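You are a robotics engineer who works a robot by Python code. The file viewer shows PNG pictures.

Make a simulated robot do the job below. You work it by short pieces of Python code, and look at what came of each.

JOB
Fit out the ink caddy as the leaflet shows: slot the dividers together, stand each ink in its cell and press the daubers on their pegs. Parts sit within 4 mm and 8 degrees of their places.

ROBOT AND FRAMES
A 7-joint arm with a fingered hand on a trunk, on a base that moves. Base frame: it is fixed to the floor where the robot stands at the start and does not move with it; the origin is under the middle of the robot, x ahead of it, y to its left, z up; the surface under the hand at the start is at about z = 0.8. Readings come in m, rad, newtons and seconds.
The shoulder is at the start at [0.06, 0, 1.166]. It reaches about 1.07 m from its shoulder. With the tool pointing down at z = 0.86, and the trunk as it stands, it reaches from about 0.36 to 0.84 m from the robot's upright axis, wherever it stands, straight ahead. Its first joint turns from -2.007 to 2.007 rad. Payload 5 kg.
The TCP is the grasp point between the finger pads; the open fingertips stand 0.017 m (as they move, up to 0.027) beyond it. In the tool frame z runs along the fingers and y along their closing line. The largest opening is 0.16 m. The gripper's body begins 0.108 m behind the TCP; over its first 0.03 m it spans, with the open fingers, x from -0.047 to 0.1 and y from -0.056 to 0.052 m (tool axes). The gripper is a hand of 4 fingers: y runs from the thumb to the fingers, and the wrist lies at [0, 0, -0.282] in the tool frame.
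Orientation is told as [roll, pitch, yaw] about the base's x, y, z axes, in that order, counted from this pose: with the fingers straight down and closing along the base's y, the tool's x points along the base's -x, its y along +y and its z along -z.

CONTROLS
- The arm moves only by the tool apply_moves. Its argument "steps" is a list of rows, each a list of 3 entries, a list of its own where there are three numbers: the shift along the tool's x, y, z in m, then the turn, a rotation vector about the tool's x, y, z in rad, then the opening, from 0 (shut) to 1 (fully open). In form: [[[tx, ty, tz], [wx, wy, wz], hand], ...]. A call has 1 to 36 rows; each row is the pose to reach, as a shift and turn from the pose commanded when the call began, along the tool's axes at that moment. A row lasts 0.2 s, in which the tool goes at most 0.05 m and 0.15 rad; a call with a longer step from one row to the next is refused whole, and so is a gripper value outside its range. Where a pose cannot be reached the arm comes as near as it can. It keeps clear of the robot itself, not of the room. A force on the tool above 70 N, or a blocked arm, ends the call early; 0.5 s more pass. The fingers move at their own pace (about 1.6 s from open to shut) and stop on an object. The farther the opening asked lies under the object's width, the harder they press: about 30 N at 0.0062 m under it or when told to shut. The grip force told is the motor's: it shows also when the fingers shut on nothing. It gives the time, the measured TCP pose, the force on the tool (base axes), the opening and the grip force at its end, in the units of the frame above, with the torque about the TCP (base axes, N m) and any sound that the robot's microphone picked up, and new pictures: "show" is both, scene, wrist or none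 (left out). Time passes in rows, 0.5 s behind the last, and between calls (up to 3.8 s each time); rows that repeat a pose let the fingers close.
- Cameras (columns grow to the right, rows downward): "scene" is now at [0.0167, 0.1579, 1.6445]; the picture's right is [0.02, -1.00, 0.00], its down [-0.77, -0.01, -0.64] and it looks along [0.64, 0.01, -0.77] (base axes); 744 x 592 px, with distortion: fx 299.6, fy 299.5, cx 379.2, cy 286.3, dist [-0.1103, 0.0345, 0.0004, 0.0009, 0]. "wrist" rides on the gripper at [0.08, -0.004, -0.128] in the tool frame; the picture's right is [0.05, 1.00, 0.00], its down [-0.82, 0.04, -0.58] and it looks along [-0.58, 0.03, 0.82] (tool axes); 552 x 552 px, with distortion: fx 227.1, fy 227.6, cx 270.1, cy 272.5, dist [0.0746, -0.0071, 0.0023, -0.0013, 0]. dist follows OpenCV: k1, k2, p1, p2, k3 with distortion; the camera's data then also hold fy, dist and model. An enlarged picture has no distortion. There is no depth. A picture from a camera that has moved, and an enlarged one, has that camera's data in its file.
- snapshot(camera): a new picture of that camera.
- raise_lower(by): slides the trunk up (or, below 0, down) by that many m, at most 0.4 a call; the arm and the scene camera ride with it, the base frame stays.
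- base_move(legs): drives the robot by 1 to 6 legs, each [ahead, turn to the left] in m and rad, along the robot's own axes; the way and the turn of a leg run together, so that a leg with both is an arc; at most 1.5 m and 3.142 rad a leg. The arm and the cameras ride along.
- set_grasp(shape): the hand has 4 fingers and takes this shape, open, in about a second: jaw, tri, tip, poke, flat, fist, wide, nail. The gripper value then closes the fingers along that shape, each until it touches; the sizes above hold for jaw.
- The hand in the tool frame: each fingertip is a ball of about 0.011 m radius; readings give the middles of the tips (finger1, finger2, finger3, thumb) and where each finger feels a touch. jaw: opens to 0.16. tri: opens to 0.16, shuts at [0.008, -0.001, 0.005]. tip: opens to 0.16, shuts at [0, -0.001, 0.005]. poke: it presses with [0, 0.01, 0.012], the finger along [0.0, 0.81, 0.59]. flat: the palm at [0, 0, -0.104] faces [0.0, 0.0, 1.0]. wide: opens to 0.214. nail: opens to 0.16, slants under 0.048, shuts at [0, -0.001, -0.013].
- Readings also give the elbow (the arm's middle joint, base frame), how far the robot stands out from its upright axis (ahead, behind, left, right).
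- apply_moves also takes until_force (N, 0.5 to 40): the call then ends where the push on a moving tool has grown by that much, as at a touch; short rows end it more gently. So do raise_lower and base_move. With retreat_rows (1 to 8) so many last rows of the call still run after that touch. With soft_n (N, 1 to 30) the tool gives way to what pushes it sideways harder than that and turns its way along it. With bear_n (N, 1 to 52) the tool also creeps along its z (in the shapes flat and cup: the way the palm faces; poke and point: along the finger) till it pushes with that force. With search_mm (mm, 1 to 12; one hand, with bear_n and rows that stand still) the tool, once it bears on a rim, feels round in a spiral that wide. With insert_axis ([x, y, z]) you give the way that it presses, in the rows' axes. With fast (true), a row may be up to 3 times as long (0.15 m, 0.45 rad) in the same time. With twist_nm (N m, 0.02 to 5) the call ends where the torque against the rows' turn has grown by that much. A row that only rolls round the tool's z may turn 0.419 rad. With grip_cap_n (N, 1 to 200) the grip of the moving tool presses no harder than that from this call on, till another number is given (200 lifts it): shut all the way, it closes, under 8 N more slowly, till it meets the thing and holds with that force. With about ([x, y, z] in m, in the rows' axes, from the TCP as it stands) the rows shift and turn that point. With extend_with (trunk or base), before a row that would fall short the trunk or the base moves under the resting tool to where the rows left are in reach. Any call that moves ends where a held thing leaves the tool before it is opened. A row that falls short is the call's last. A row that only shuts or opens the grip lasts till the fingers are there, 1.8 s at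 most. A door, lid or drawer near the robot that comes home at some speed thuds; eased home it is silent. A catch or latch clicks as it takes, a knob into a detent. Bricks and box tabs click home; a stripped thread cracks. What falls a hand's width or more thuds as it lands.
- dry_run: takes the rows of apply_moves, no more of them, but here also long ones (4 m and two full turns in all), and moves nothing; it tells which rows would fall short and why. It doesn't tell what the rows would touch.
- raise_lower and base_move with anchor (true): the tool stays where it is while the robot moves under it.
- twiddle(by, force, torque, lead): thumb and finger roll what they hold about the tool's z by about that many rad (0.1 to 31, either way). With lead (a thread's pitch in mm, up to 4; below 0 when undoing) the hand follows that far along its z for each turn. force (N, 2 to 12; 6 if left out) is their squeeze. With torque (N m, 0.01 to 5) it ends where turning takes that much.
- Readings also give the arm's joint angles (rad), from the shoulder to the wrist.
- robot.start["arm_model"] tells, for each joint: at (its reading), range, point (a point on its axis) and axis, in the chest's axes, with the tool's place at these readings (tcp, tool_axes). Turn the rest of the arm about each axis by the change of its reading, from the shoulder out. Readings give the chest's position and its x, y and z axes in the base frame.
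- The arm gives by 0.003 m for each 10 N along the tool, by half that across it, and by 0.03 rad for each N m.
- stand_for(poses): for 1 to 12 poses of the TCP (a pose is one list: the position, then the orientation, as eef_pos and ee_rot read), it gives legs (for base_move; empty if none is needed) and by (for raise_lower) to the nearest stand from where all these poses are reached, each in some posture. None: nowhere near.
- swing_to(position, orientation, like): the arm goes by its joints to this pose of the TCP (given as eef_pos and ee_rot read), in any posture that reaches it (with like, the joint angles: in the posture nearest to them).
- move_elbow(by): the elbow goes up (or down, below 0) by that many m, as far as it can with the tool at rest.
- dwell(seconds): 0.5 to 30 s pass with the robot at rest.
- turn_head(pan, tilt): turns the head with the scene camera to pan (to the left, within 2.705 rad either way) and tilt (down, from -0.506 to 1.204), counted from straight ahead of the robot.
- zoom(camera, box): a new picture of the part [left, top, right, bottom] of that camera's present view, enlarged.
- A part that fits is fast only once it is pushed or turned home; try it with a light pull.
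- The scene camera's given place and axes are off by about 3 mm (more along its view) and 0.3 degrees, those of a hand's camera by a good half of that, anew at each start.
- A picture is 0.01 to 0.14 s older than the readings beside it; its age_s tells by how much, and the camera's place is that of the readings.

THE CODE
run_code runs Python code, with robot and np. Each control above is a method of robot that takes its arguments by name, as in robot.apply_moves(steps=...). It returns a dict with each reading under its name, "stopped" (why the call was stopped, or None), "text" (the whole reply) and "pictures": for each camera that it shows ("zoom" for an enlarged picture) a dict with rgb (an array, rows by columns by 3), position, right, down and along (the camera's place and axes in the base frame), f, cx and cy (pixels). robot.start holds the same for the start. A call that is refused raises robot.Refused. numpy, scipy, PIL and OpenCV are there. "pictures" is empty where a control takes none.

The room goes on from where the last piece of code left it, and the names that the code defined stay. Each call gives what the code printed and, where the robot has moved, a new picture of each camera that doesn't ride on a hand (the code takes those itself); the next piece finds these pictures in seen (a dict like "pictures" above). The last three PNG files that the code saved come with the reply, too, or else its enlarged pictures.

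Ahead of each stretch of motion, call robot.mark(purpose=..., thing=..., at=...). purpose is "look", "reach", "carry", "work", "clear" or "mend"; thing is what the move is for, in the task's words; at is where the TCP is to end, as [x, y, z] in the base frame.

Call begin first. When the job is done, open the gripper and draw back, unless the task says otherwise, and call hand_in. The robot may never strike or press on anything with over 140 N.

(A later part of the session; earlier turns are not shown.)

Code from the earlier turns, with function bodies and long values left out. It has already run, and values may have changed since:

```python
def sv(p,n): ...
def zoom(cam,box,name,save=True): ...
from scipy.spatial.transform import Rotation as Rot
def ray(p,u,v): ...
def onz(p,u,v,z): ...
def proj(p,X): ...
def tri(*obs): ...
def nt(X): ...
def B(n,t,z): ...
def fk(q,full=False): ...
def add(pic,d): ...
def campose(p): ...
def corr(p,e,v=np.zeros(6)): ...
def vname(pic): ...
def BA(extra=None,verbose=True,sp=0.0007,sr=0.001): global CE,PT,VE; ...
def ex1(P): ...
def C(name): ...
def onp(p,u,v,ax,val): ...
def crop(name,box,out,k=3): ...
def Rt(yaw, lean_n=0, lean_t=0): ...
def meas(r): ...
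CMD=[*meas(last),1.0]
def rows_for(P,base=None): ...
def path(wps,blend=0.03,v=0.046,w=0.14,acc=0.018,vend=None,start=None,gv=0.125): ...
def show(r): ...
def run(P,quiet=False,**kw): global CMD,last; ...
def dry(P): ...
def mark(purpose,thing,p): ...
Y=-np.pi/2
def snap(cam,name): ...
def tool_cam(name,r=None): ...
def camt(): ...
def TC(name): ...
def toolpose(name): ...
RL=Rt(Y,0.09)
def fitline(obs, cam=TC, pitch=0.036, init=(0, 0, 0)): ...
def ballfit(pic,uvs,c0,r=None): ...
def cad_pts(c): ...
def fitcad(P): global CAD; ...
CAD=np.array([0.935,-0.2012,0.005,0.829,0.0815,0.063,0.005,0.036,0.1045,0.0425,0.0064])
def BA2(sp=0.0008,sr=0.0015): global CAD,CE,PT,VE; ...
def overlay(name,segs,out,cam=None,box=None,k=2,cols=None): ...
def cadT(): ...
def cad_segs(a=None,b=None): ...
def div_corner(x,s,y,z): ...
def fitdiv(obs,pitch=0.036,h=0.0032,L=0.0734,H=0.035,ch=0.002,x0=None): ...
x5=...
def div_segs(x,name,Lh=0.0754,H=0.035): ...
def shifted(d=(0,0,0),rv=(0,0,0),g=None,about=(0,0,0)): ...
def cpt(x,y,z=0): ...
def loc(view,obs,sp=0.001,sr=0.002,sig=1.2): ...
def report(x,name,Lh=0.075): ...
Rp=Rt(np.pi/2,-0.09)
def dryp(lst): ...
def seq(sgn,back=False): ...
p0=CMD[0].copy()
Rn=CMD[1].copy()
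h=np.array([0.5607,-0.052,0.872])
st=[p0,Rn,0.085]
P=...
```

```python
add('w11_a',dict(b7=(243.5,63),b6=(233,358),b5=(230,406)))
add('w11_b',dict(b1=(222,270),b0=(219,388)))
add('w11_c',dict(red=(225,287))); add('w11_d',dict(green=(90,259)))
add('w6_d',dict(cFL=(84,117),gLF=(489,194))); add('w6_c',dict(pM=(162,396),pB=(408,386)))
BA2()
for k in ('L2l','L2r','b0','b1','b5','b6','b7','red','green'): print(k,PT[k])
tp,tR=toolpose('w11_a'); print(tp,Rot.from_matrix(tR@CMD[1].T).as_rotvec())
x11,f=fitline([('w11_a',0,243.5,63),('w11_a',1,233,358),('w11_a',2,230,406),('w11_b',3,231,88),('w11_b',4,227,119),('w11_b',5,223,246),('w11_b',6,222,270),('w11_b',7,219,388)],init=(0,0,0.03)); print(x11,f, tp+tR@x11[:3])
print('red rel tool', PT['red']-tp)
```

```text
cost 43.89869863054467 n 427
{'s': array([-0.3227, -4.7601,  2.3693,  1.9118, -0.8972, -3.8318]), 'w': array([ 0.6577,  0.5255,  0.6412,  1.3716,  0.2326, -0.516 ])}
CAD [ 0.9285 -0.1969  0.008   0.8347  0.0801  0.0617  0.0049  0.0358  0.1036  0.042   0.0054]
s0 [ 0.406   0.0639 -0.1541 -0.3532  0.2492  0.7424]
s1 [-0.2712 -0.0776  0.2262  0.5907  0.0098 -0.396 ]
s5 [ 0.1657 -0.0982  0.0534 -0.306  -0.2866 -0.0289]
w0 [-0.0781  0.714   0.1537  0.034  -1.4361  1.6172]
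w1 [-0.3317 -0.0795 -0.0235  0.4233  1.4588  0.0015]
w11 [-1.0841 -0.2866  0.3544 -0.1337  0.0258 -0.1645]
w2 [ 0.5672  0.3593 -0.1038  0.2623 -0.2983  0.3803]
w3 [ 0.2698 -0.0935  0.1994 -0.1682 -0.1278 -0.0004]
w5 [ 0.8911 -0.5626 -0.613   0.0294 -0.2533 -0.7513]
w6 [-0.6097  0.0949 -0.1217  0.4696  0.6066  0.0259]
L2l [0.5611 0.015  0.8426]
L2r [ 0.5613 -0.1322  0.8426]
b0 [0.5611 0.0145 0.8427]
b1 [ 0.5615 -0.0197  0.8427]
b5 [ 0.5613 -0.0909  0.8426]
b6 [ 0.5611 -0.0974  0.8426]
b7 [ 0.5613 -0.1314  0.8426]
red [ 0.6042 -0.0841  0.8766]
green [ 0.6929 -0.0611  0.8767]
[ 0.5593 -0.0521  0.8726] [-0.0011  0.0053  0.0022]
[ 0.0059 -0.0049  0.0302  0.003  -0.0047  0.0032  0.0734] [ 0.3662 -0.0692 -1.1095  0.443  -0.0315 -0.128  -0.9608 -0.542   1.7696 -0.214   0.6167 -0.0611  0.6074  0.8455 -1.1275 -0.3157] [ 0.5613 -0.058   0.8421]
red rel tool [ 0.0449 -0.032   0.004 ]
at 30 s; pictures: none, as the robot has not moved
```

```python
g=shifted((0.002,0,-0.032),(0,-0.004,-0.003))
mark('reach','long divider',g[0])
P=path([(g[0]+[0,0,0.018],g[1],0.085),(g[0],g[1],0.085,0.008)],blend=0.006,v=0.012)
r=run(P,until_force=5)
if not r['stopped']: r=run([(CMD[0],CMD[1],0.0)],grip_cap_n=16)
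zoom('wrist',[225,100,345,220],'w12_a'); zoom('wrist',[215,185,335,305],'w12_b'); zoom('wrist',[215,250,335,370],'w12_c')
```

```text
t=32.1 stop=None pos=[ 0.5629 -0.0529  0.8414] d_cmd(mm)=[ 0.2251 -0.8852  1.4   ] drot(mrad)=[-1.9934  9.0028  3.1947] F=[ 0.4297 -0.2745  0.3   ] T=[-0.0243  0.0202  0.01  ] w=0.0147 gf=0.1
    fingertips: [[0.0294, 0.0173, 0.0058], [0.0003, 0.0169, 0.0056], [-0.0295, 0.0176, 0.0061], [0.0005, -0.02, 0.004]] | joint angles: [0.101, 0.564, 0.407, 2.286, -0.576, 0.534, -2.613] | joints allow a turn about the tool's z of: [6.283, -0.698] | trunk travel left (down, up): [-0.775, 0.215]
t=33.5 stop=None pos=[ 0.5627 -0.053   0.8418] d_cmd(mm)=[-0.0338 -0.999   1.8   ] drot(mrad)=[-1.9934  9.0028  3.1947] F=[-0.0725 -0.1864  0.    ] T=[0.0388 0.0171 0.04  ] w=0.0006 gf=15.6
    mean force: [-0.39, 0.01, 0.46] | fingertips: [[0.0304, 0.0084, 0.0054], [0.0012, 0.0086, 0.0065], [-0.0301, 0.0089, 0.0065], [-0.0005, -0.0127, 0.0027]] | touch: [[0.0307, -0.0002, 0.0045], [0.0002, -0.0002, 0.0048], [-0.0304, 0.0004, 0.006], [-0.0004, -0.0034, 0.004]] | joint angles: [0.099, 0.564, 0.407, 2.286, -0.576, 0.534, -2.615] | joints allow a turn about the tool's z of: [6.283, -0.698] | trunk travel left (down, up): [-0.775, 0.215]
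at 34 s; pictures: scene, w12_a.png, w12_b.png, w12_c.png
```

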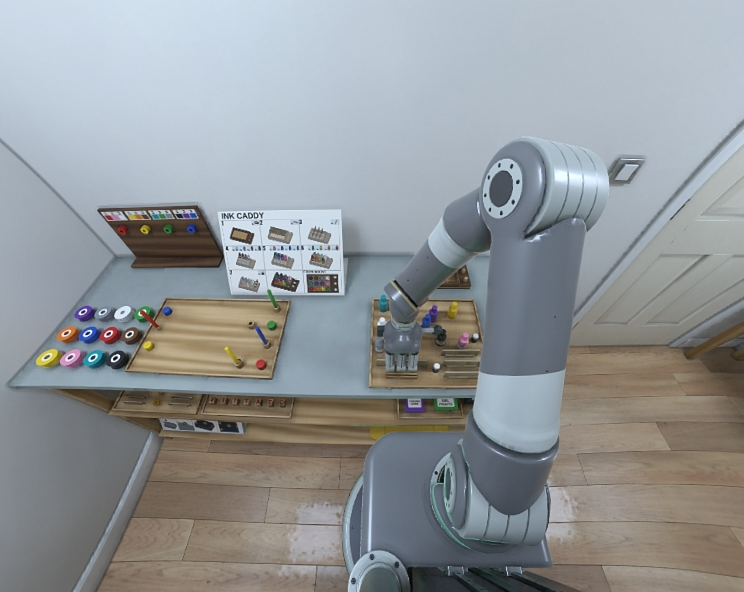

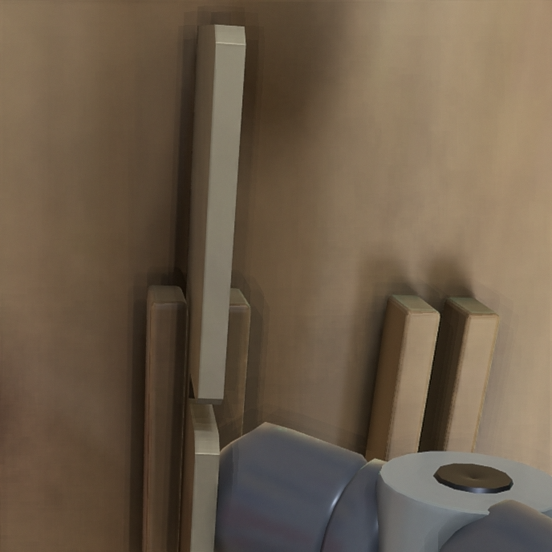

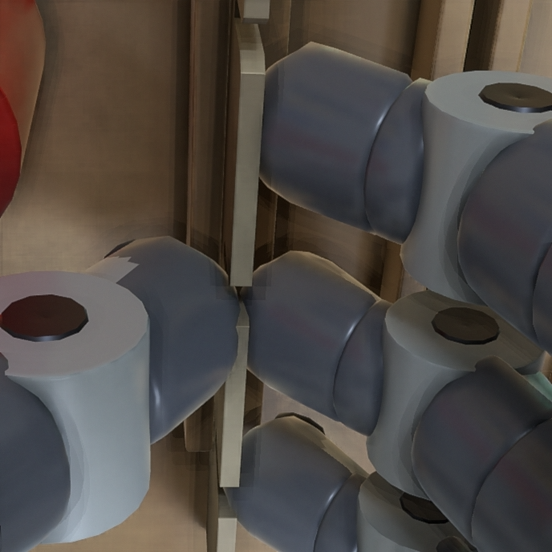

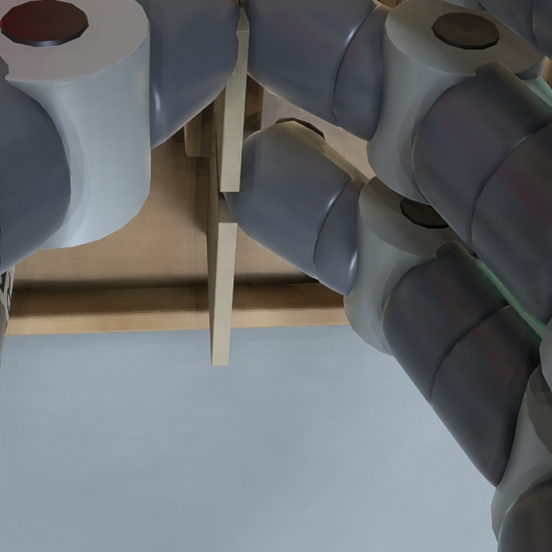

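```python
x12,f=fitdiv([('w12_a',0,230,43),('w12_a',1,211,398),('w12_a',2,206,454),('w12_b',3,242,285),('w12_b',4,243,324),('w12_b',5,230,487),('w12_c',5,230,191),('w12_c',6,228,223),('w12_c',7,221,365),('w12_a',(0.075,-0.0015,0.035),199,26)],L=0.0735,x0=x5); print(x12,f)
def tool_for(x,center,Rdiv):
    # tool pose that puts the divider's bottom centre at 'center' with axes Rdiv
    Rt_=Rdiv@Rot.from_rotvec(x[3:6]).as_matrix().T
    return center-Rt_@div_corner(x,0,0,0.035),Rt_
o,Rc=cadT(); cs=cad_segs()
Rd=Rc@Rot.from_rotvec([-0.03,0,0]).as_matrix()@Rt(Y)
h,Rh=tool_for(x12,cpt(-0.0179,-0.0015,0.008),Rd); print(h,Rot.from_matrix(Rh@Rt(Y).T).as_rotvec())
p0=CMD[0].copy(); R1=CMD[1].copy()
mark('carry','long divider',h-[0,0,0.03])
P=path([(p0+[0,0,0.025],R1,0,0.014),(p0+[0.0,0,0.10],R1,0),((0.74,-0.13,0.945),Rt(0),0),(h+[0,0,0.055],Rh,0),(h,Rh,0,0.02)],blend=0.022,w=0.145)
print(len(P)); r=run(P)
zoom('wrist',[215,65,335,185],'w13_a'); zoom('wrist',[130,50,250,170],'w13_d'); zoom('wrist',[225,255,345,375],'w13_e')
```

```text
[ 0.0057 -0.0015 -0.0001  0.0558  0.0019  0.0031] [ 0.1897  0.3139 -0.3356  0.2323  1.6893 -1.6878 -0.3792  0.6565 -3.5686  1.4536  0.5733 -0.5286  0.6906  0.4067  1.0111 -1.0657  0.1264  0.257   0.0027
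 -0.0401]
[ 0.9121 -0.2032  0.8779] [-0.0316 -0.0559  0.0119]
30
t=40.0 stop=None pos=[ 0.913  -0.2017  0.8769] d_cmd(mm)=[ 0.8772  1.4812 -0.9883] drot(mrad)=[0.8668 5.7344 4.5819] F=[-0.0932  0.0363  0.5   ] T=[-0.0186  0.0073  0.01  ] w=0.0003 gf=15.9
    fingertips: [[0.0304, 0.0084, 0.0054], [-0.0002, 0.008, 0.0057], [-0.0301, 0.0089, 0.0065], [-0.0005, -0.0127, 0.0027]] | touch: [[0.0301, 0.0004, 0.0054], [-0.0001, 0.0002, 0.0051], [-0.0302, -0.0003, 0.005], [0.0009, -0.0031, 0.0039]] | joint angles: [-0.077, 0.993, -0.227, 1.192, -0.089, 1.084, -0.476] | joints allow a turn about the tool's z of: [4.189, -2.967] | trunk travel left (down, up): [-0.775, 0.215]
at 40 s; pictures: scene, w13_a.png, w13_d.png, w13_e.png
```

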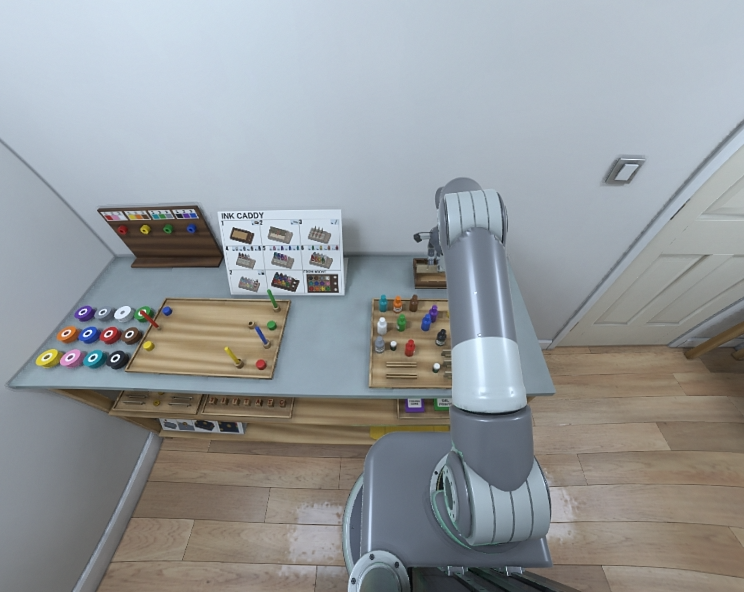

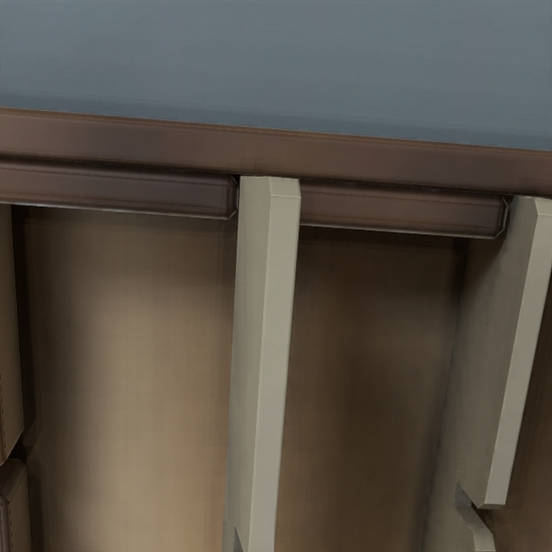

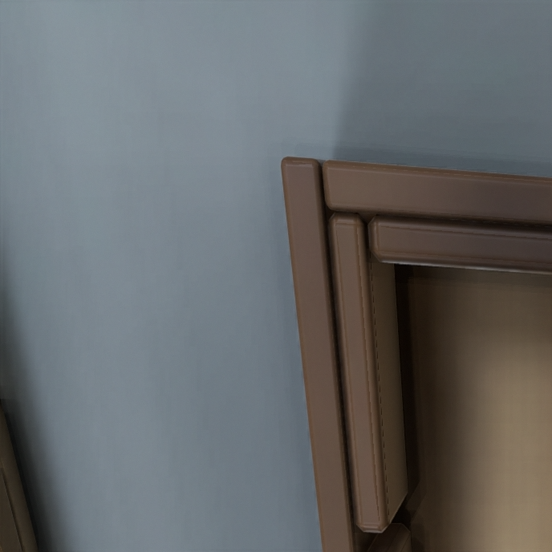

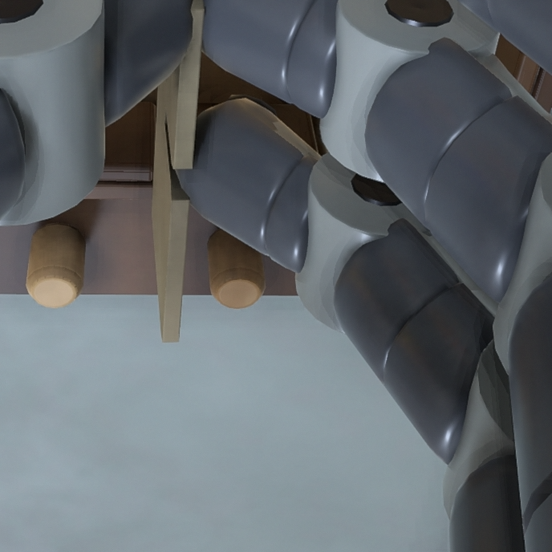

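```python
aa=CAD[4]-CAD[6]
loc('w13',[('w13_d','cFL',281,156),('w13_e','pF',53,293),('w13_e','pM',238,294),('w13_a',cpt(-0.0179-0.002,aa),239,175),('w13_a',cpt(0.0179-0.002,aa),510,195)])
x13,f=fitdiv([('w13_a',0,285,196),('w13_e',5,184,168),('w13_e',6,181,200),('w13_e',7,171,342),('w13_e',4,198,9),('w13_a',(0.075,-0.0015,0.035),240,176),('w13_a',(0.047,0,0),263.5,505)][:-1],L=0.0735,x0=x12); print(x13,f)
ds=report(x13,'w13_a')
for nm,out in (('w13_a','a.png'),('w13_e','b.png')): overlay(nm,cs+ds,out,cols=[(0,255,0)]*len(cs)+[(255,0,0)]*2)
```

```text
view corr [-0.6758  0.5172  0.661  -0.3967  0.2661  0.0424] res [ 0.4768  0.2572  0.0018  0.2865 -0.0968  0.1699 -0.9656 -0.7207  0.4056  0.1852]
[ 0.0057 -0.0013 -0.0001  0.1007  0.0053  0.0139] [ 0.8432  0.1172  0.0283  0.9285  0.9407 -0.6513  1.1435  0.1122 -2.9644 -0.4679  0.0036 -0.0439]
[[-16.7245  76.0822  40.756 ]
 [-18.3826  75.1666   5.8073]
 [-18.9706 -74.78     9.7637]
 [-17.3126 -73.8644  44.7124]]
at 40 s; pictures: a.png, b.png
```

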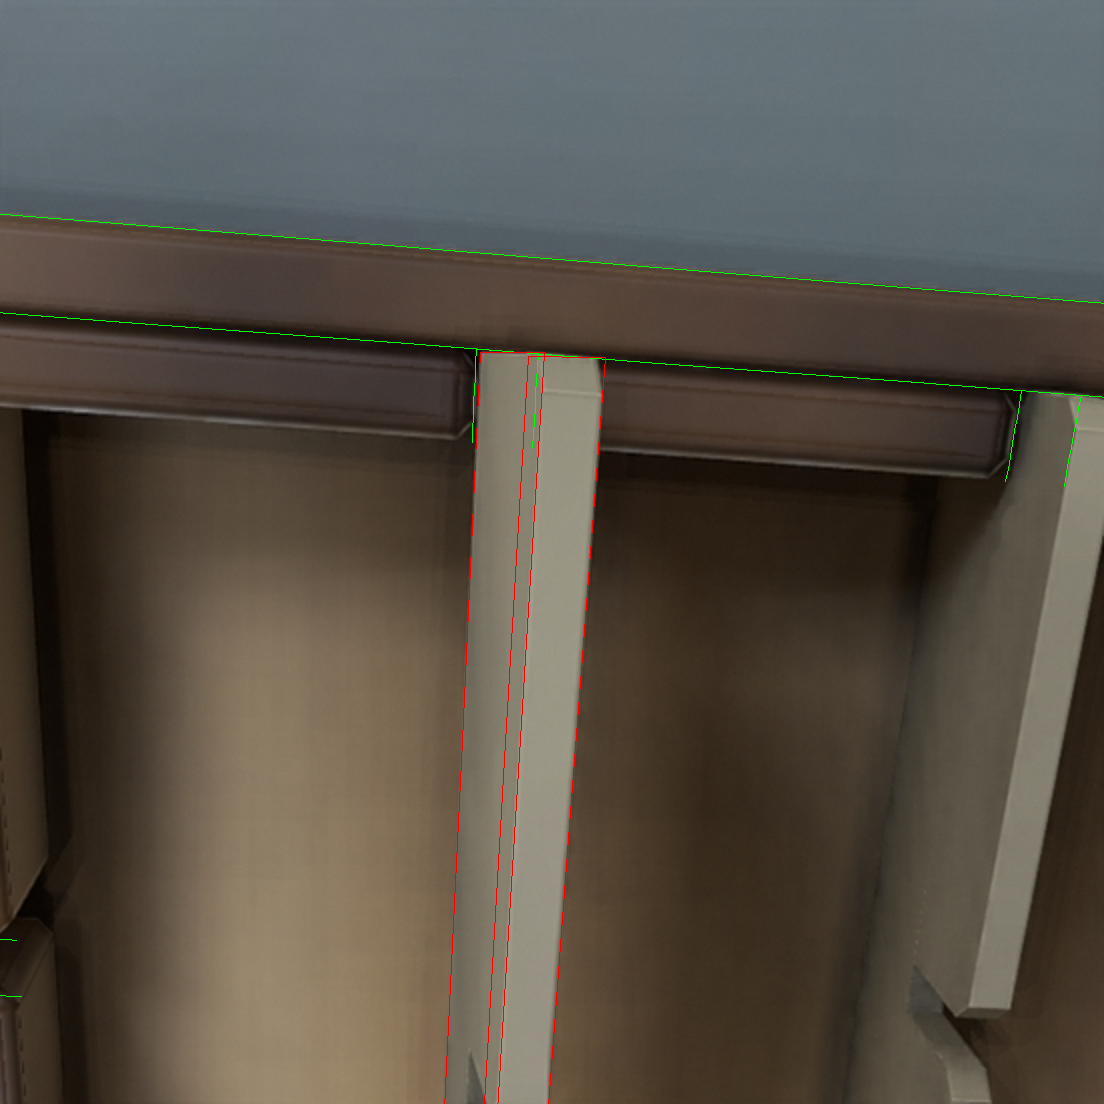

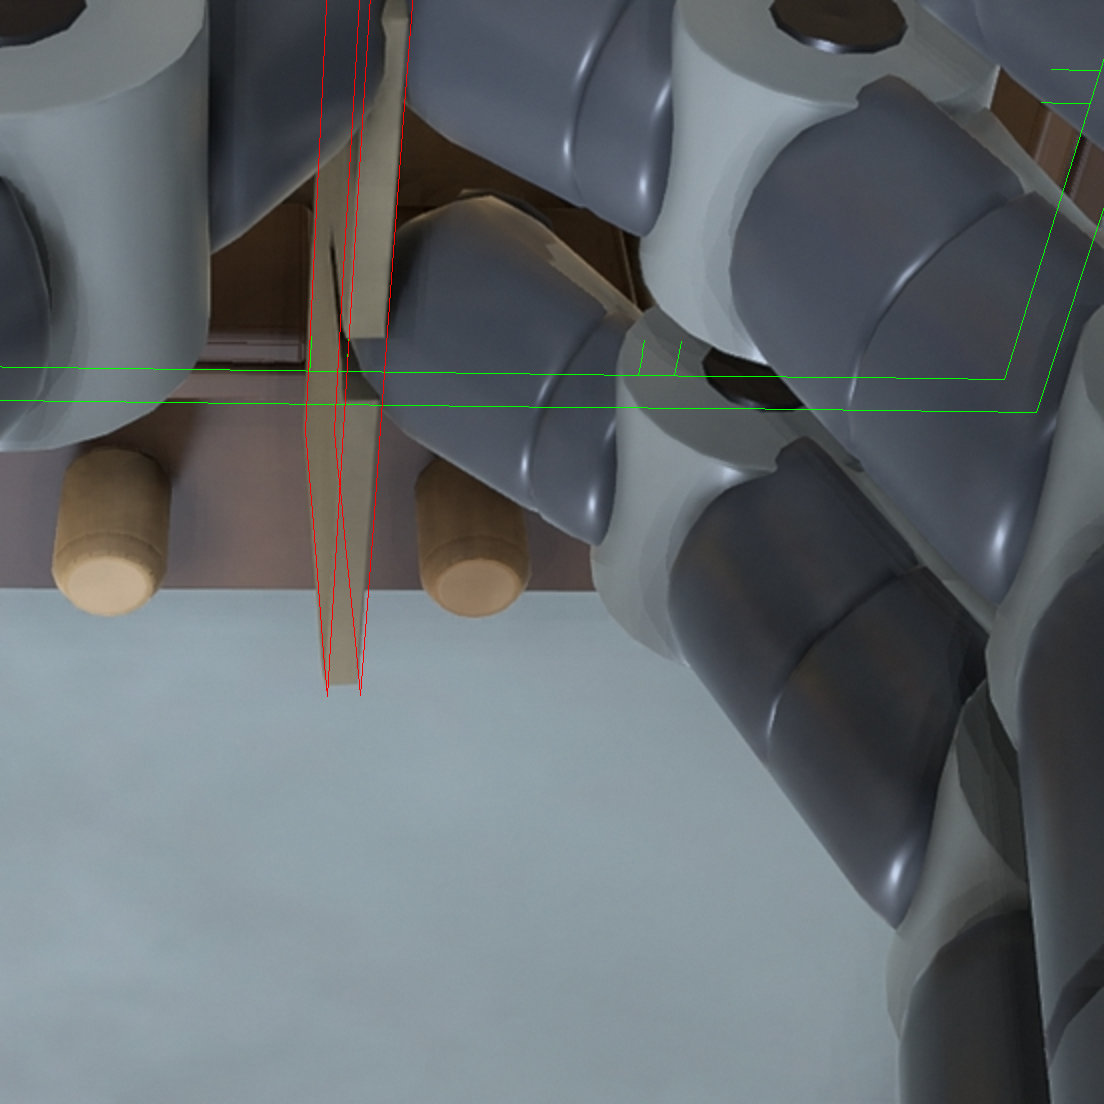

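```python
tp,_=toolpose('w13_a'); ab=cpt(-0.0187,0,0.0078)-tp
rv=np.array([0,-0.045,0.004])
mark('work','long divider',CMD[0]+[0,0,-0.033])
P=[shifted((0.0008*u,t_,z),rv*u,about=ab) for u,t_,z in ((0.4,-0.0005,-0.001),(0.8,-0.001,-0.0025),(1,-0.0012,-0.004),(1,-0.0012,-0.0065),(1,-0.001,-0.0085),(1,-0.0003,-0.0087),(1,0.0002,-0.0087))]
r=run(P,until_force=3)
zoom('wrist',[215,65,335,185],'w14_a'); zoom('wrist',[130,50,250,170],'w14_d'); zoom('wrist',[225,255,345,375],'w14_e')
```

```text
t=41.7 stop=None pos=[ 0.9105 -0.202   0.869 ] d_cmd(mm)=[-0.8107  1.0445 -0.2905] drot(mrad)=[1.4302 4.7634 1.0614] F=[ 0.1399  0.9113 -0.2   ] T=[-0.0109 -0.028   0.    ] w=0.0009 gf=16.1
    fingertips: [[0.0294, 0.0099, 0.006], [-0.0002, 0.008, 0.0057], [-0.0305, 0.0071, 0.0057], [-0.0005, -0.0127, 0.0027]] | touch: [[0.0316, 0.0008, 0.0047], [0.0002, 0.0004, 0.0052], [-0.0297, -0.0003, 0.005], [0.0002, -0.0028, 0.004]] | joint angles: [-0.077, 0.965, -0.218, 1.272, -0.049, 0.965, -0.45] | joints allow a turn about the tool's z of: [4.189, -2.967] | trunk travel left (down, up): [-0.775, 0.215]
at 42 s; pictures: scene, w14_a.png, w14_d.png, w14_e.png
```

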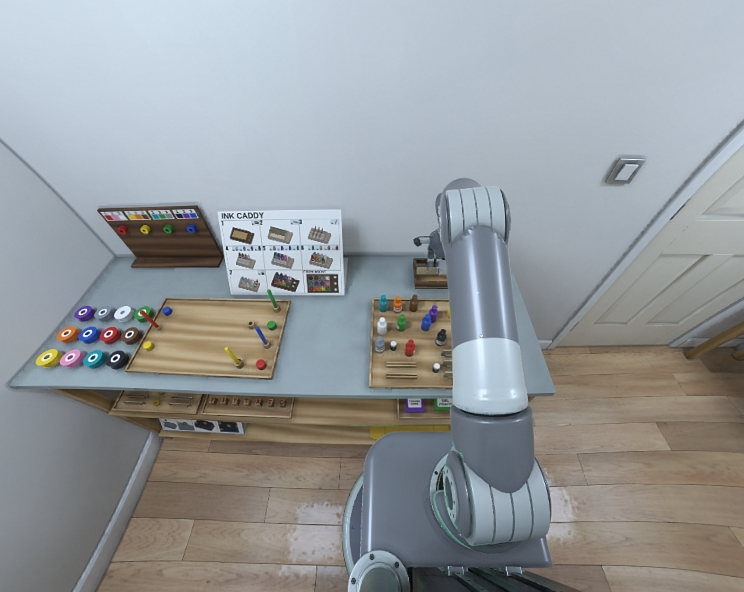

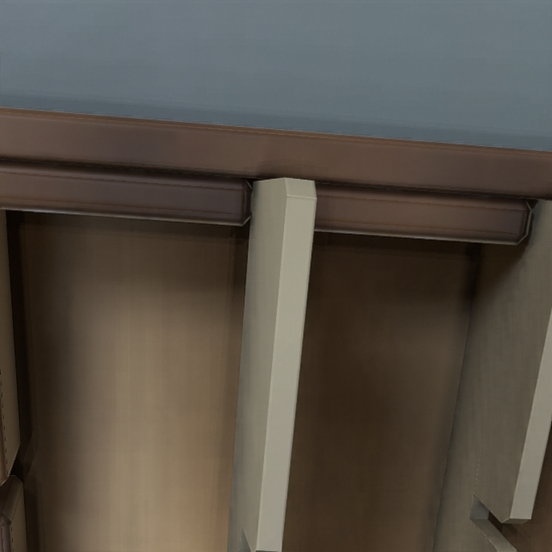

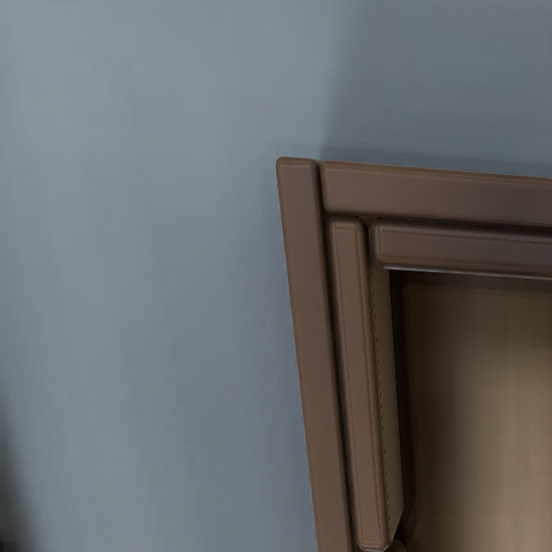

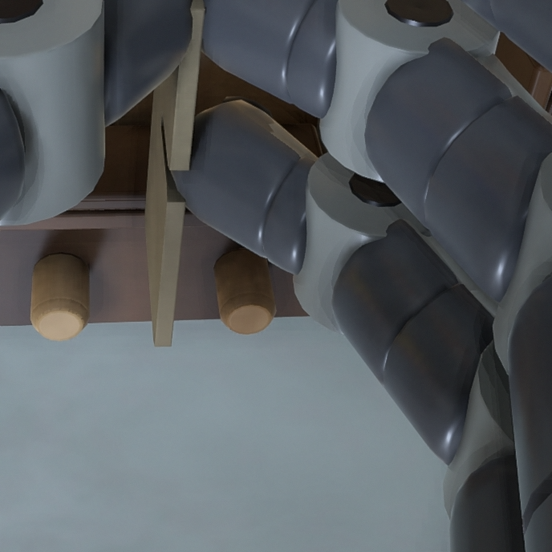

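```python
loc('w14',[('w14_d','cFL',276,156),('w14_e','pF',59,325),('w14_e','pM',250,319),('w14_a',cpt(-0.0179-0.002,aa),253,178),('w14_a',cpt(0.0179-0.002,aa),534,199)])
x14,f=fitdiv([('w14_a',0,301,197),('w14_a',1,270,550),('w14_e',5,180,169),('w14_e',6,176,202),('w14_e',7,162,346),('w14_a',(0.075,-0.0015,0.035),254,182)],L=0.0735,x0=x12); print(x14,f)
ds=report(x14,'w14_a')
zoom('wrist',[220,270,312,362],'w14_f',save=False)
for nm,out in (('w14_a','a.png'),('w14_f','b.png')): overlay(nm,cs+ds,out,cols=[(0,255,0)]*len(cs)+[(255,0,0)]*2)
```

```text
view corr [-0.0858  1.5465 -0.0548  0.7975  0.017  -0.4945] res [ 0.3613  0.2525  0.3996  0.3325 -1.0682 -0.0454 -0.2531 -0.212   0.2331 -0.4604]
[ 0.0058 -0.0013  0.0001  0.098  -0.013   0.0374] [ 0.9146 -0.3115 -1.2593  0.3633 -0.7253  0.7527  0.3735 -1.3167  0.7123  0.3296 -0.0228  0.2023]
[[-17.8563  76.1533  31.1096]
 [-17.8442  74.6378  -3.8576]
 [-22.452  -75.1509   2.6328]
 [-22.4642 -73.6354  37.6   ]]
at 42 s; pictures: a.png, b.png
```

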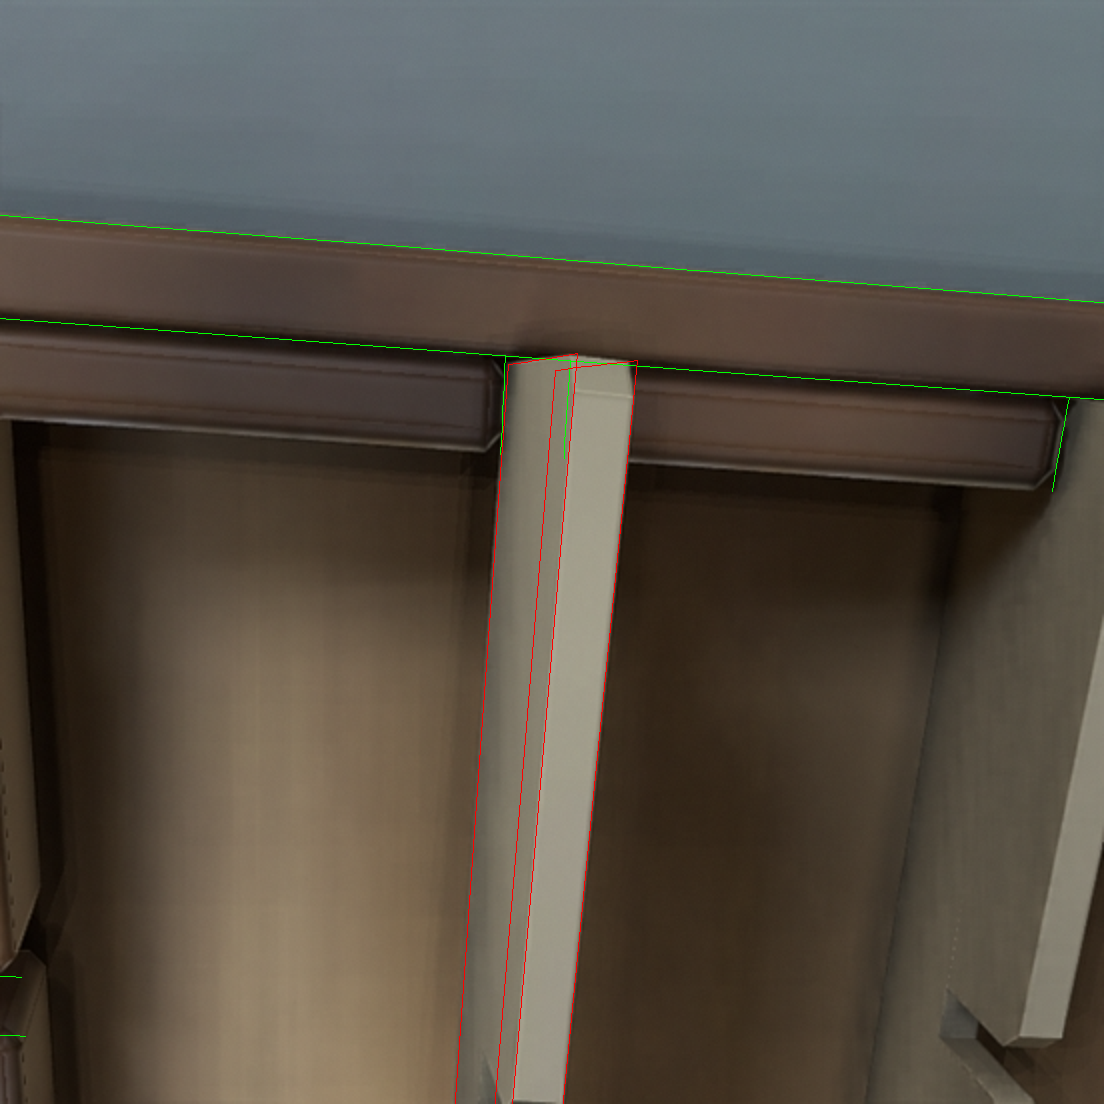

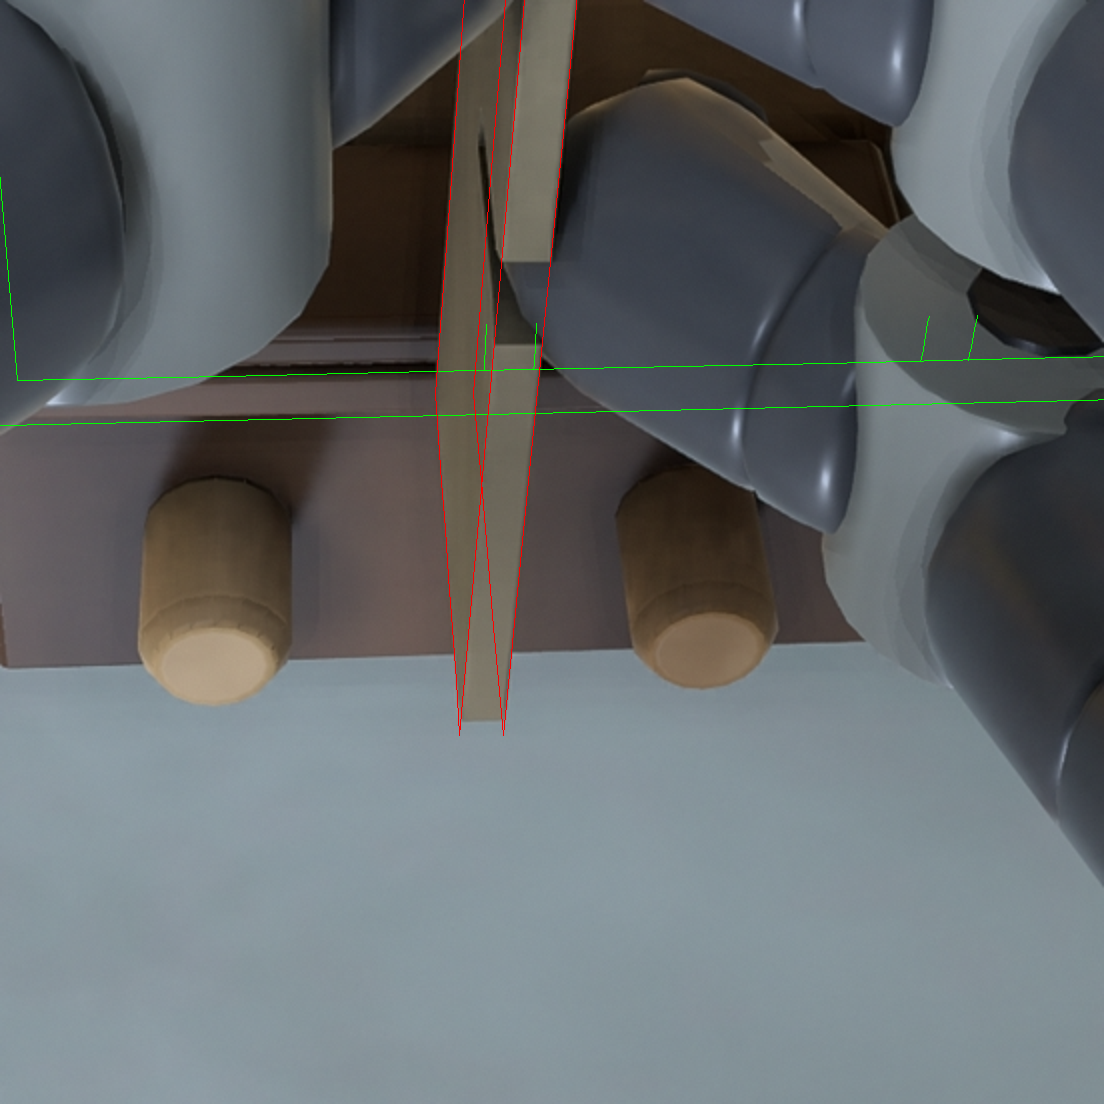

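```python
tp,_=toolpose('w14_a'); ab=cpt(-0.0179,0.075,-0.003)-tp
P=[shifted((0,0.0003*u,0),(0.010*u,0,0.0305*u),about=ab) for u in (0.35,0.75,1)]
r=run(P,until_force=3)
zoom('wrist',[215,65,335,185],'w15_a'); zoom('wrist',[130,50,250,170],'w15_d'); zoom('wrist',[220,270,312,362],'w15_f')
```

```text
t=42.8 stop=None pos=[ 0.9127 -0.2042  0.8688] d_cmd(mm)=[-1.1021 -1.1355  0.3061] drot(mrad)=[-1.7223  4.9597  1.6027] F=[ 0.0569 -0.1295  0.3   ] T=[0.   0.   0.02] w=0.001 gf=16.0
    fingertips: [[0.0294, 0.0099, 0.006], [-0.0002, 0.008, 0.0057], [-0.0305, 0.0071, 0.0057], [-0.0005, -0.0127, 0.0027]] | touch: [[0.0311, 0.0009, 0.0047], [-0.0001, 0.0001, 0.0055], [-0.0295, -0.0015, 0.0048], [-0.0001, -0.0034, 0.0039]] | joint angles: [-0.059, 0.969, -0.202, 1.262, -0.052, 0.972, -0.489] | joints allow a turn about the tool's z of: [4.189, -2.967] | trunk travel left (down, up): [-0.775, 0.215]
at 43 s; pictures: scene, w15_a.png, w15_d.png, w15_f.png
```

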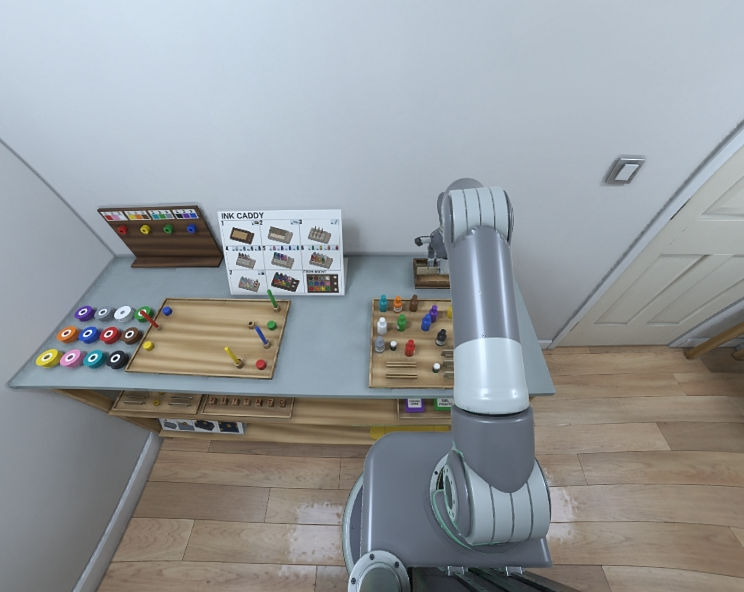

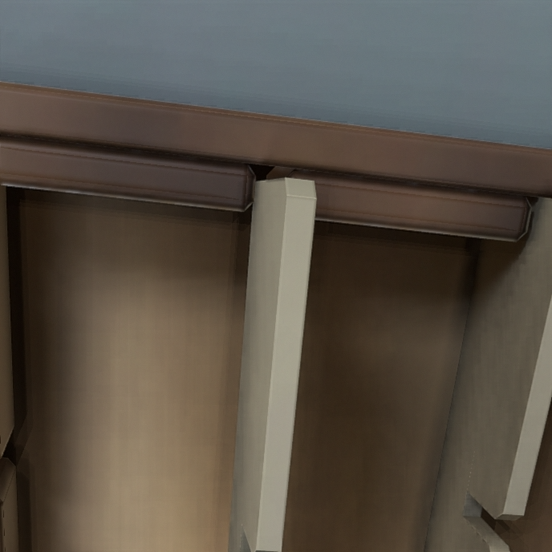

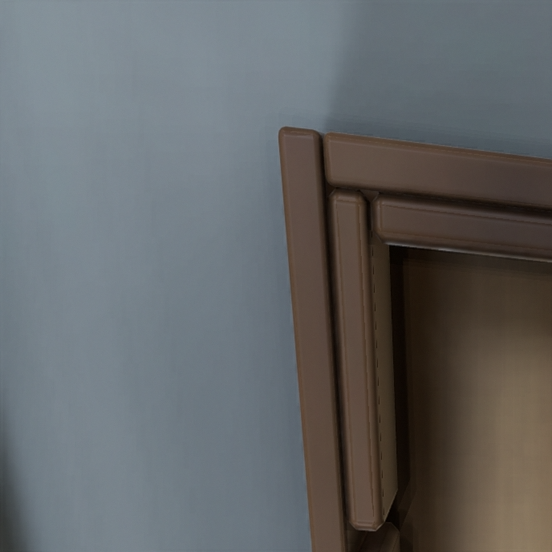

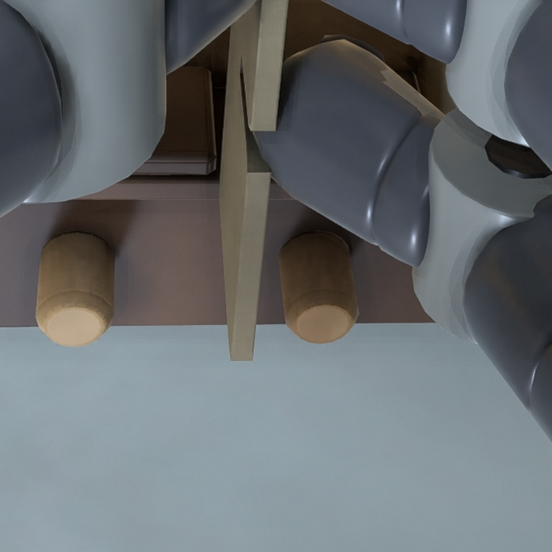

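```python
P=[shifted((0,t_,0)) for t_ in (0.001,0.0018,0.0024)]
r=run(P,until_force=2.5)
zoom('wrist',[215,65,335,185],'w16_a'); zoom('wrist',[130,50,250,170],'w16_d'); zoom('wrist',[220,270,312,362],'w16_f')
```

```text
t=43.6 stop=None pos=[ 0.9127 -0.2019  0.8668] d_cmd(mm)=[-1.0864 -1.2883 -1.6939] drot(mrad)=[-1.7223  4.9597  1.6027] F=[-0.637  -1.3617  0.5   ] T=[-0.0409  0.0052 -0.03  ] w=0.001 gf=15.4
    fingertips: [[0.0294, 0.0099, 0.006], [-0.0002, 0.008, 0.0057], [-0.0302, 0.0077, 0.0048], [0.0004, -0.012, 0.0028]] | touch: [[0.0319, 0.0017, 0.0056], [0.0004, -0.0005, 0.0049], [-0.0302, -0.0007, 0.005], [0.0003, -0.0029, 0.004]] | joint angles: [-0.063, 0.972, -0.202, 1.26, -0.052, 0.97, -0.485] | joints allow a turn about the tool's z of: [4.189, -2.967] | trunk travel left (down, up): [-0.775, 0.215]
at 44 s; pictures: scene, w16_a.png, w16_d.png, w16_f.png
```

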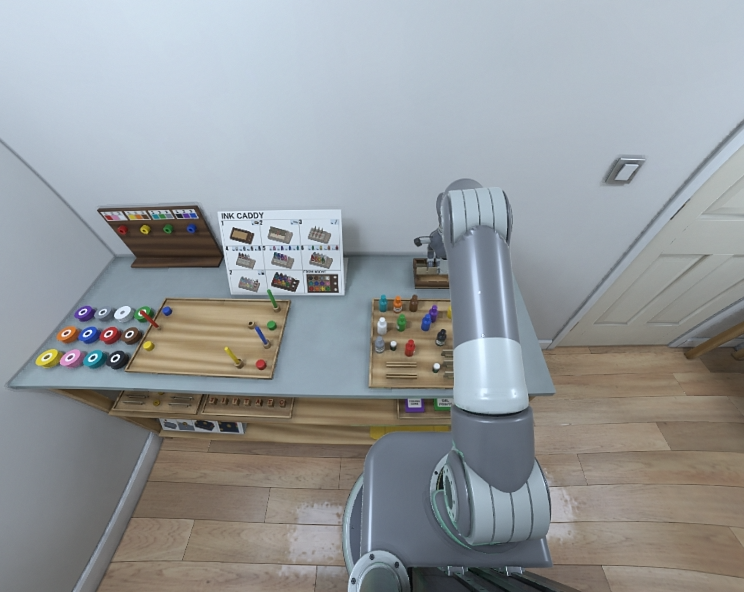

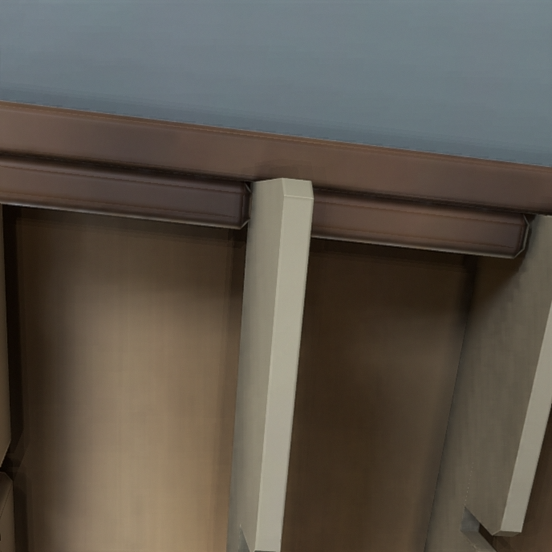

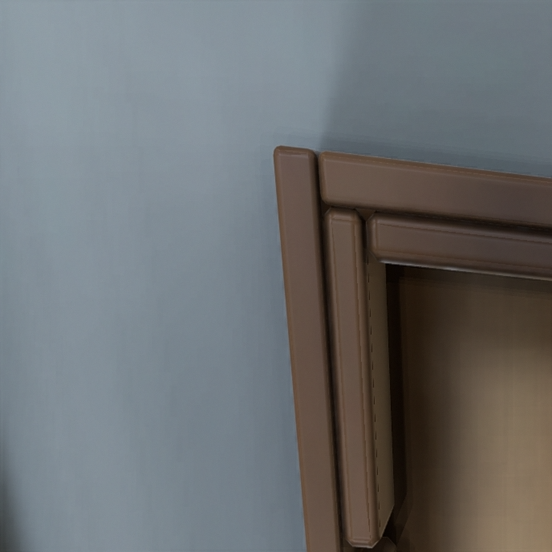

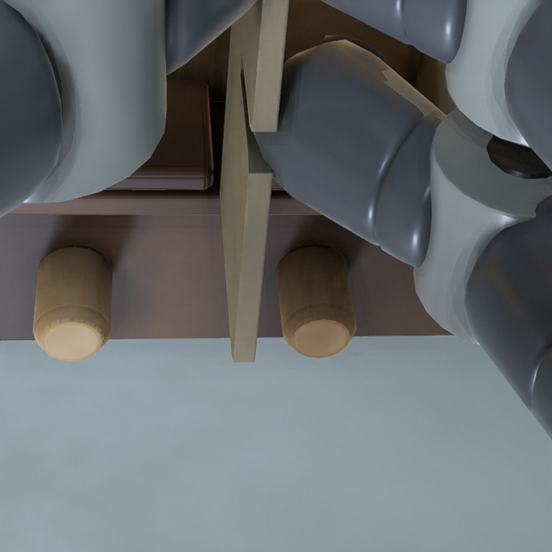

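```python
tp,_=toolpose('w16_a'); ab=cpt(-0.0179,0.0,-0.002)-tp
P=[shifted((-0.0002,t_,-z),(0.033*u,0,0),about=ab) for u,t_,z in ((0,0.0001,0.0015),(0.1,0.0002,0.003),(0.4,0.0002,0.005),(0.8,0,0.008),(1,-0.0003,0.012),(1,-0.0004,0.016),(1,-0.0004,0.019),(1,-0.0004,0.021),(1,-0.0004,0.023),(1,-0.0004,0.025),(1,-0.0004,0.0265))]
r=run(P,until_force=4.5)
zoom('wrist',[215,65,335,185],'w17_a'); zoom('wrist',[215,265,335,385],'w17_f'); zoom('scene',[405,232,475,288],'s17_c')
```

```text
t=46.5 stop=stopped in row 11: the force on the tool changed by as much as was asked; the commanded pose now lies on the row's line, as far along as the tool got pos=[ 0.9127 -0.203   0.8457] d_cmd(mm)=[0. 0. 0.] drot(mrad)=[0. 0. 0.] F=[-0.4351 -1.1184  1.1   ] T=[-0.0466  0.0181 -0.02  ] w=0.0009 gf=16.2
    fingertips: [[0.0294, 0.0099, 0.006], [-0.0002, 0.008, 0.0057], [-0.0301, 0.0086, 0.0063], [0.0004, -0.012, 0.0028]] | touch: [[0.031, 0.0012, 0.0055], [-0.0008, 0.0, 0.0042], [-0.0301, -0.0014, 0.0044], [0.0004, -0.0029, 0.0041]] | joint angles: [-0.03, 1.007, -0.173, 1.25, -0.023, 0.942, -0.503] | joints allow a turn about the tool's z of: [4.189, -2.967] | trunk travel left (down, up): [-0.775, 0.215] | stopped in row 11: the force on the tool changed by as much as was asked; the commanded pose now lies on the row's line, as far along as the tool got
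at 46 s; pictures: scene, w17_a.png, w17_f.png, s17_c.png
```

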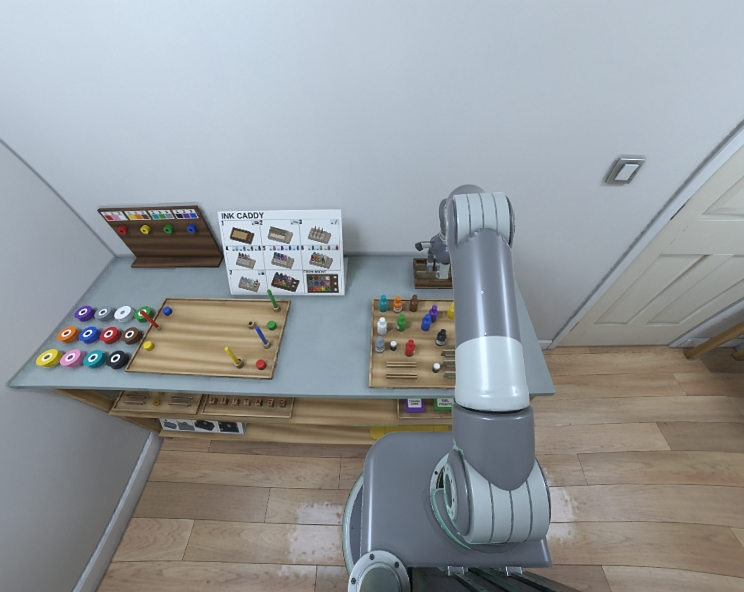

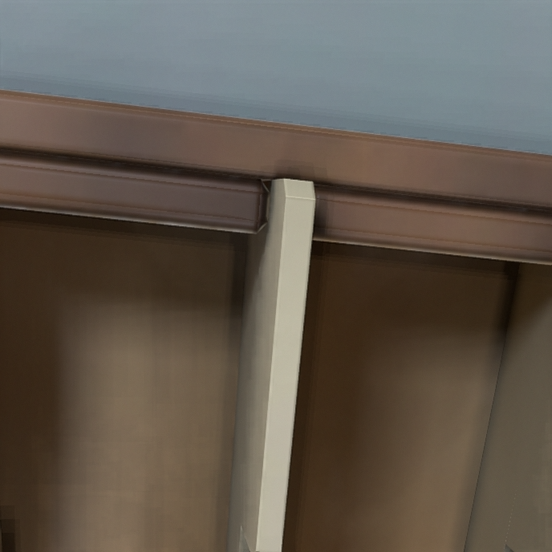

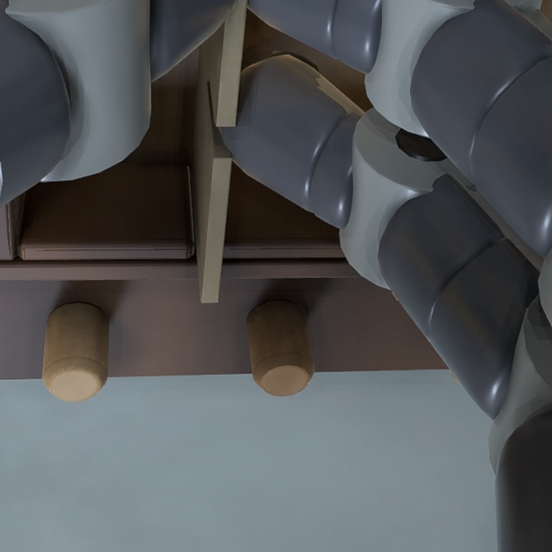

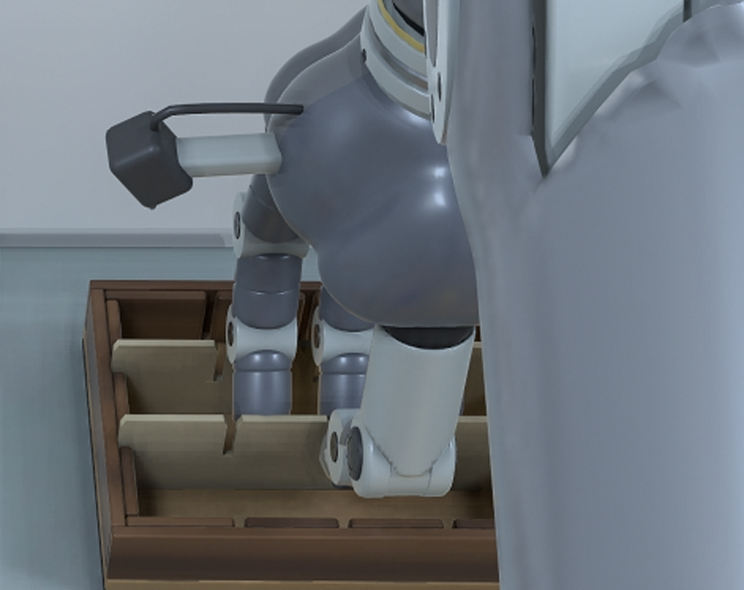

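```python
p0=CMD[0].copy(); Rn=CMD[1].copy()
for k in ('S1l','S1r','S2l','S2r','S3l','S3r','pink','black'): print(k,PT[k])
Rm=Rt(0.6,0)
m=np.array([0.64,-0.23,0.965])
st=[p0,Rn,0.075]
P=[(p0,Rn,0.075)]+path([(p0+[0,0,0.02],Rn,0.075,0.02),(p0+[-0.005,0,0.07],RL,0.075),(m,Rm,0.5)],start=st,blend=0.025,w=0.145,vend=0.012)
print(len(P))
dry(P[::2]+[P[-1]]+[(np.array(p),Rp,0.08) for p in ((0.526,-0.238,0.9),(0.526,-0.238,0.84),(0.526,-0.238,0.94))]+[(np.array(p),Rt(0,0,0.09),0.08) for p in ((0.928,-0.16,0.94),(0.928,-0.16,0.843))])
mark('reach','short divider',m)
r=run(P)
r=robot.set_grasp(shape='tip'); last=r; CMD[2]=1.0; show(r)
snap('wrist','w18_full')
zoom('scene',[405,245,480,300],'s18_c')
```

```text
S1l [ 0.5265 -0.1814  0.8427]
S1r [ 0.5265 -0.2955  0.8426]
S2l [ 0.5614 -0.1815  0.8427]
S2r [ 0.5614 -0.2954  0.8427]
S3l [ 0.5962 -0.1815  0.8427]
S3r [ 0.5963 -0.2955  0.8426]
pink [ 0.6292 -0.249   0.8766]
black [ 0.641  -0.1826  0.8767]
20
every row is in reach
fingertips at the last pose, as now bent (base frame): [[0.891, 0.187, 0.837], [0.92, 0.196, 0.837], [0.948, 0.207, 0.837], [0.927, 0.177, 0.838]]
t=51.5 stop=None pos=[ 0.6396 -0.228   0.9636] d_cmd(mm)=[-0.4418  2.0191 -1.4   ] drot(mrad)=[2.2147 0.3084 4.001 ] F=[ 0.1864 -0.0725 -0.2   ] T=[0.0052 0.0409 0.01  ] w=0.0786 gf=0.1
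    fingertips: [[0.0304, 0.0498, 0.0065], [0.0004, 0.0496, 0.0059], [-0.0297, 0.0497, 0.0074], [0.0001, -0.0527, 0.0041]] | joint angles: [0.466, 0.321, 0.332, 2.143, -0.367, 0.815, -2.424] | joints allow a turn about the tool's z of: [6.283, -1.047] | trunk travel left (down, up): [-0.775, 0.215]
t=52.4 stop=None pos=[ 0.6396 -0.2281  0.9635] d_cmd(mm)=[-0.3848  1.8896 -1.5   ] drot(mrad)=[3.3002 2.2602 1.    ] F=[-0.3884 -0.1708 -0.2   ] T=[ 0.0129  0.0057 -0.02  ] w=0.1601 gf=0.1
    fingertips: [[0.0301, 0.1183, -0.0103], [0.0002, 0.0902, 0.0071], [-0.0303, 0.122, -0.0122], [0.0005, -0.0905, 0.0048]] | joint angles: [0.464, 0.323, 0.33, 2.14, -0.367, 0.819, -2.421] | trunk travel left (down, up): [-0.775, 0.215]
at 52 s; pictures: scene, w18_full.png, s18_c.png
```

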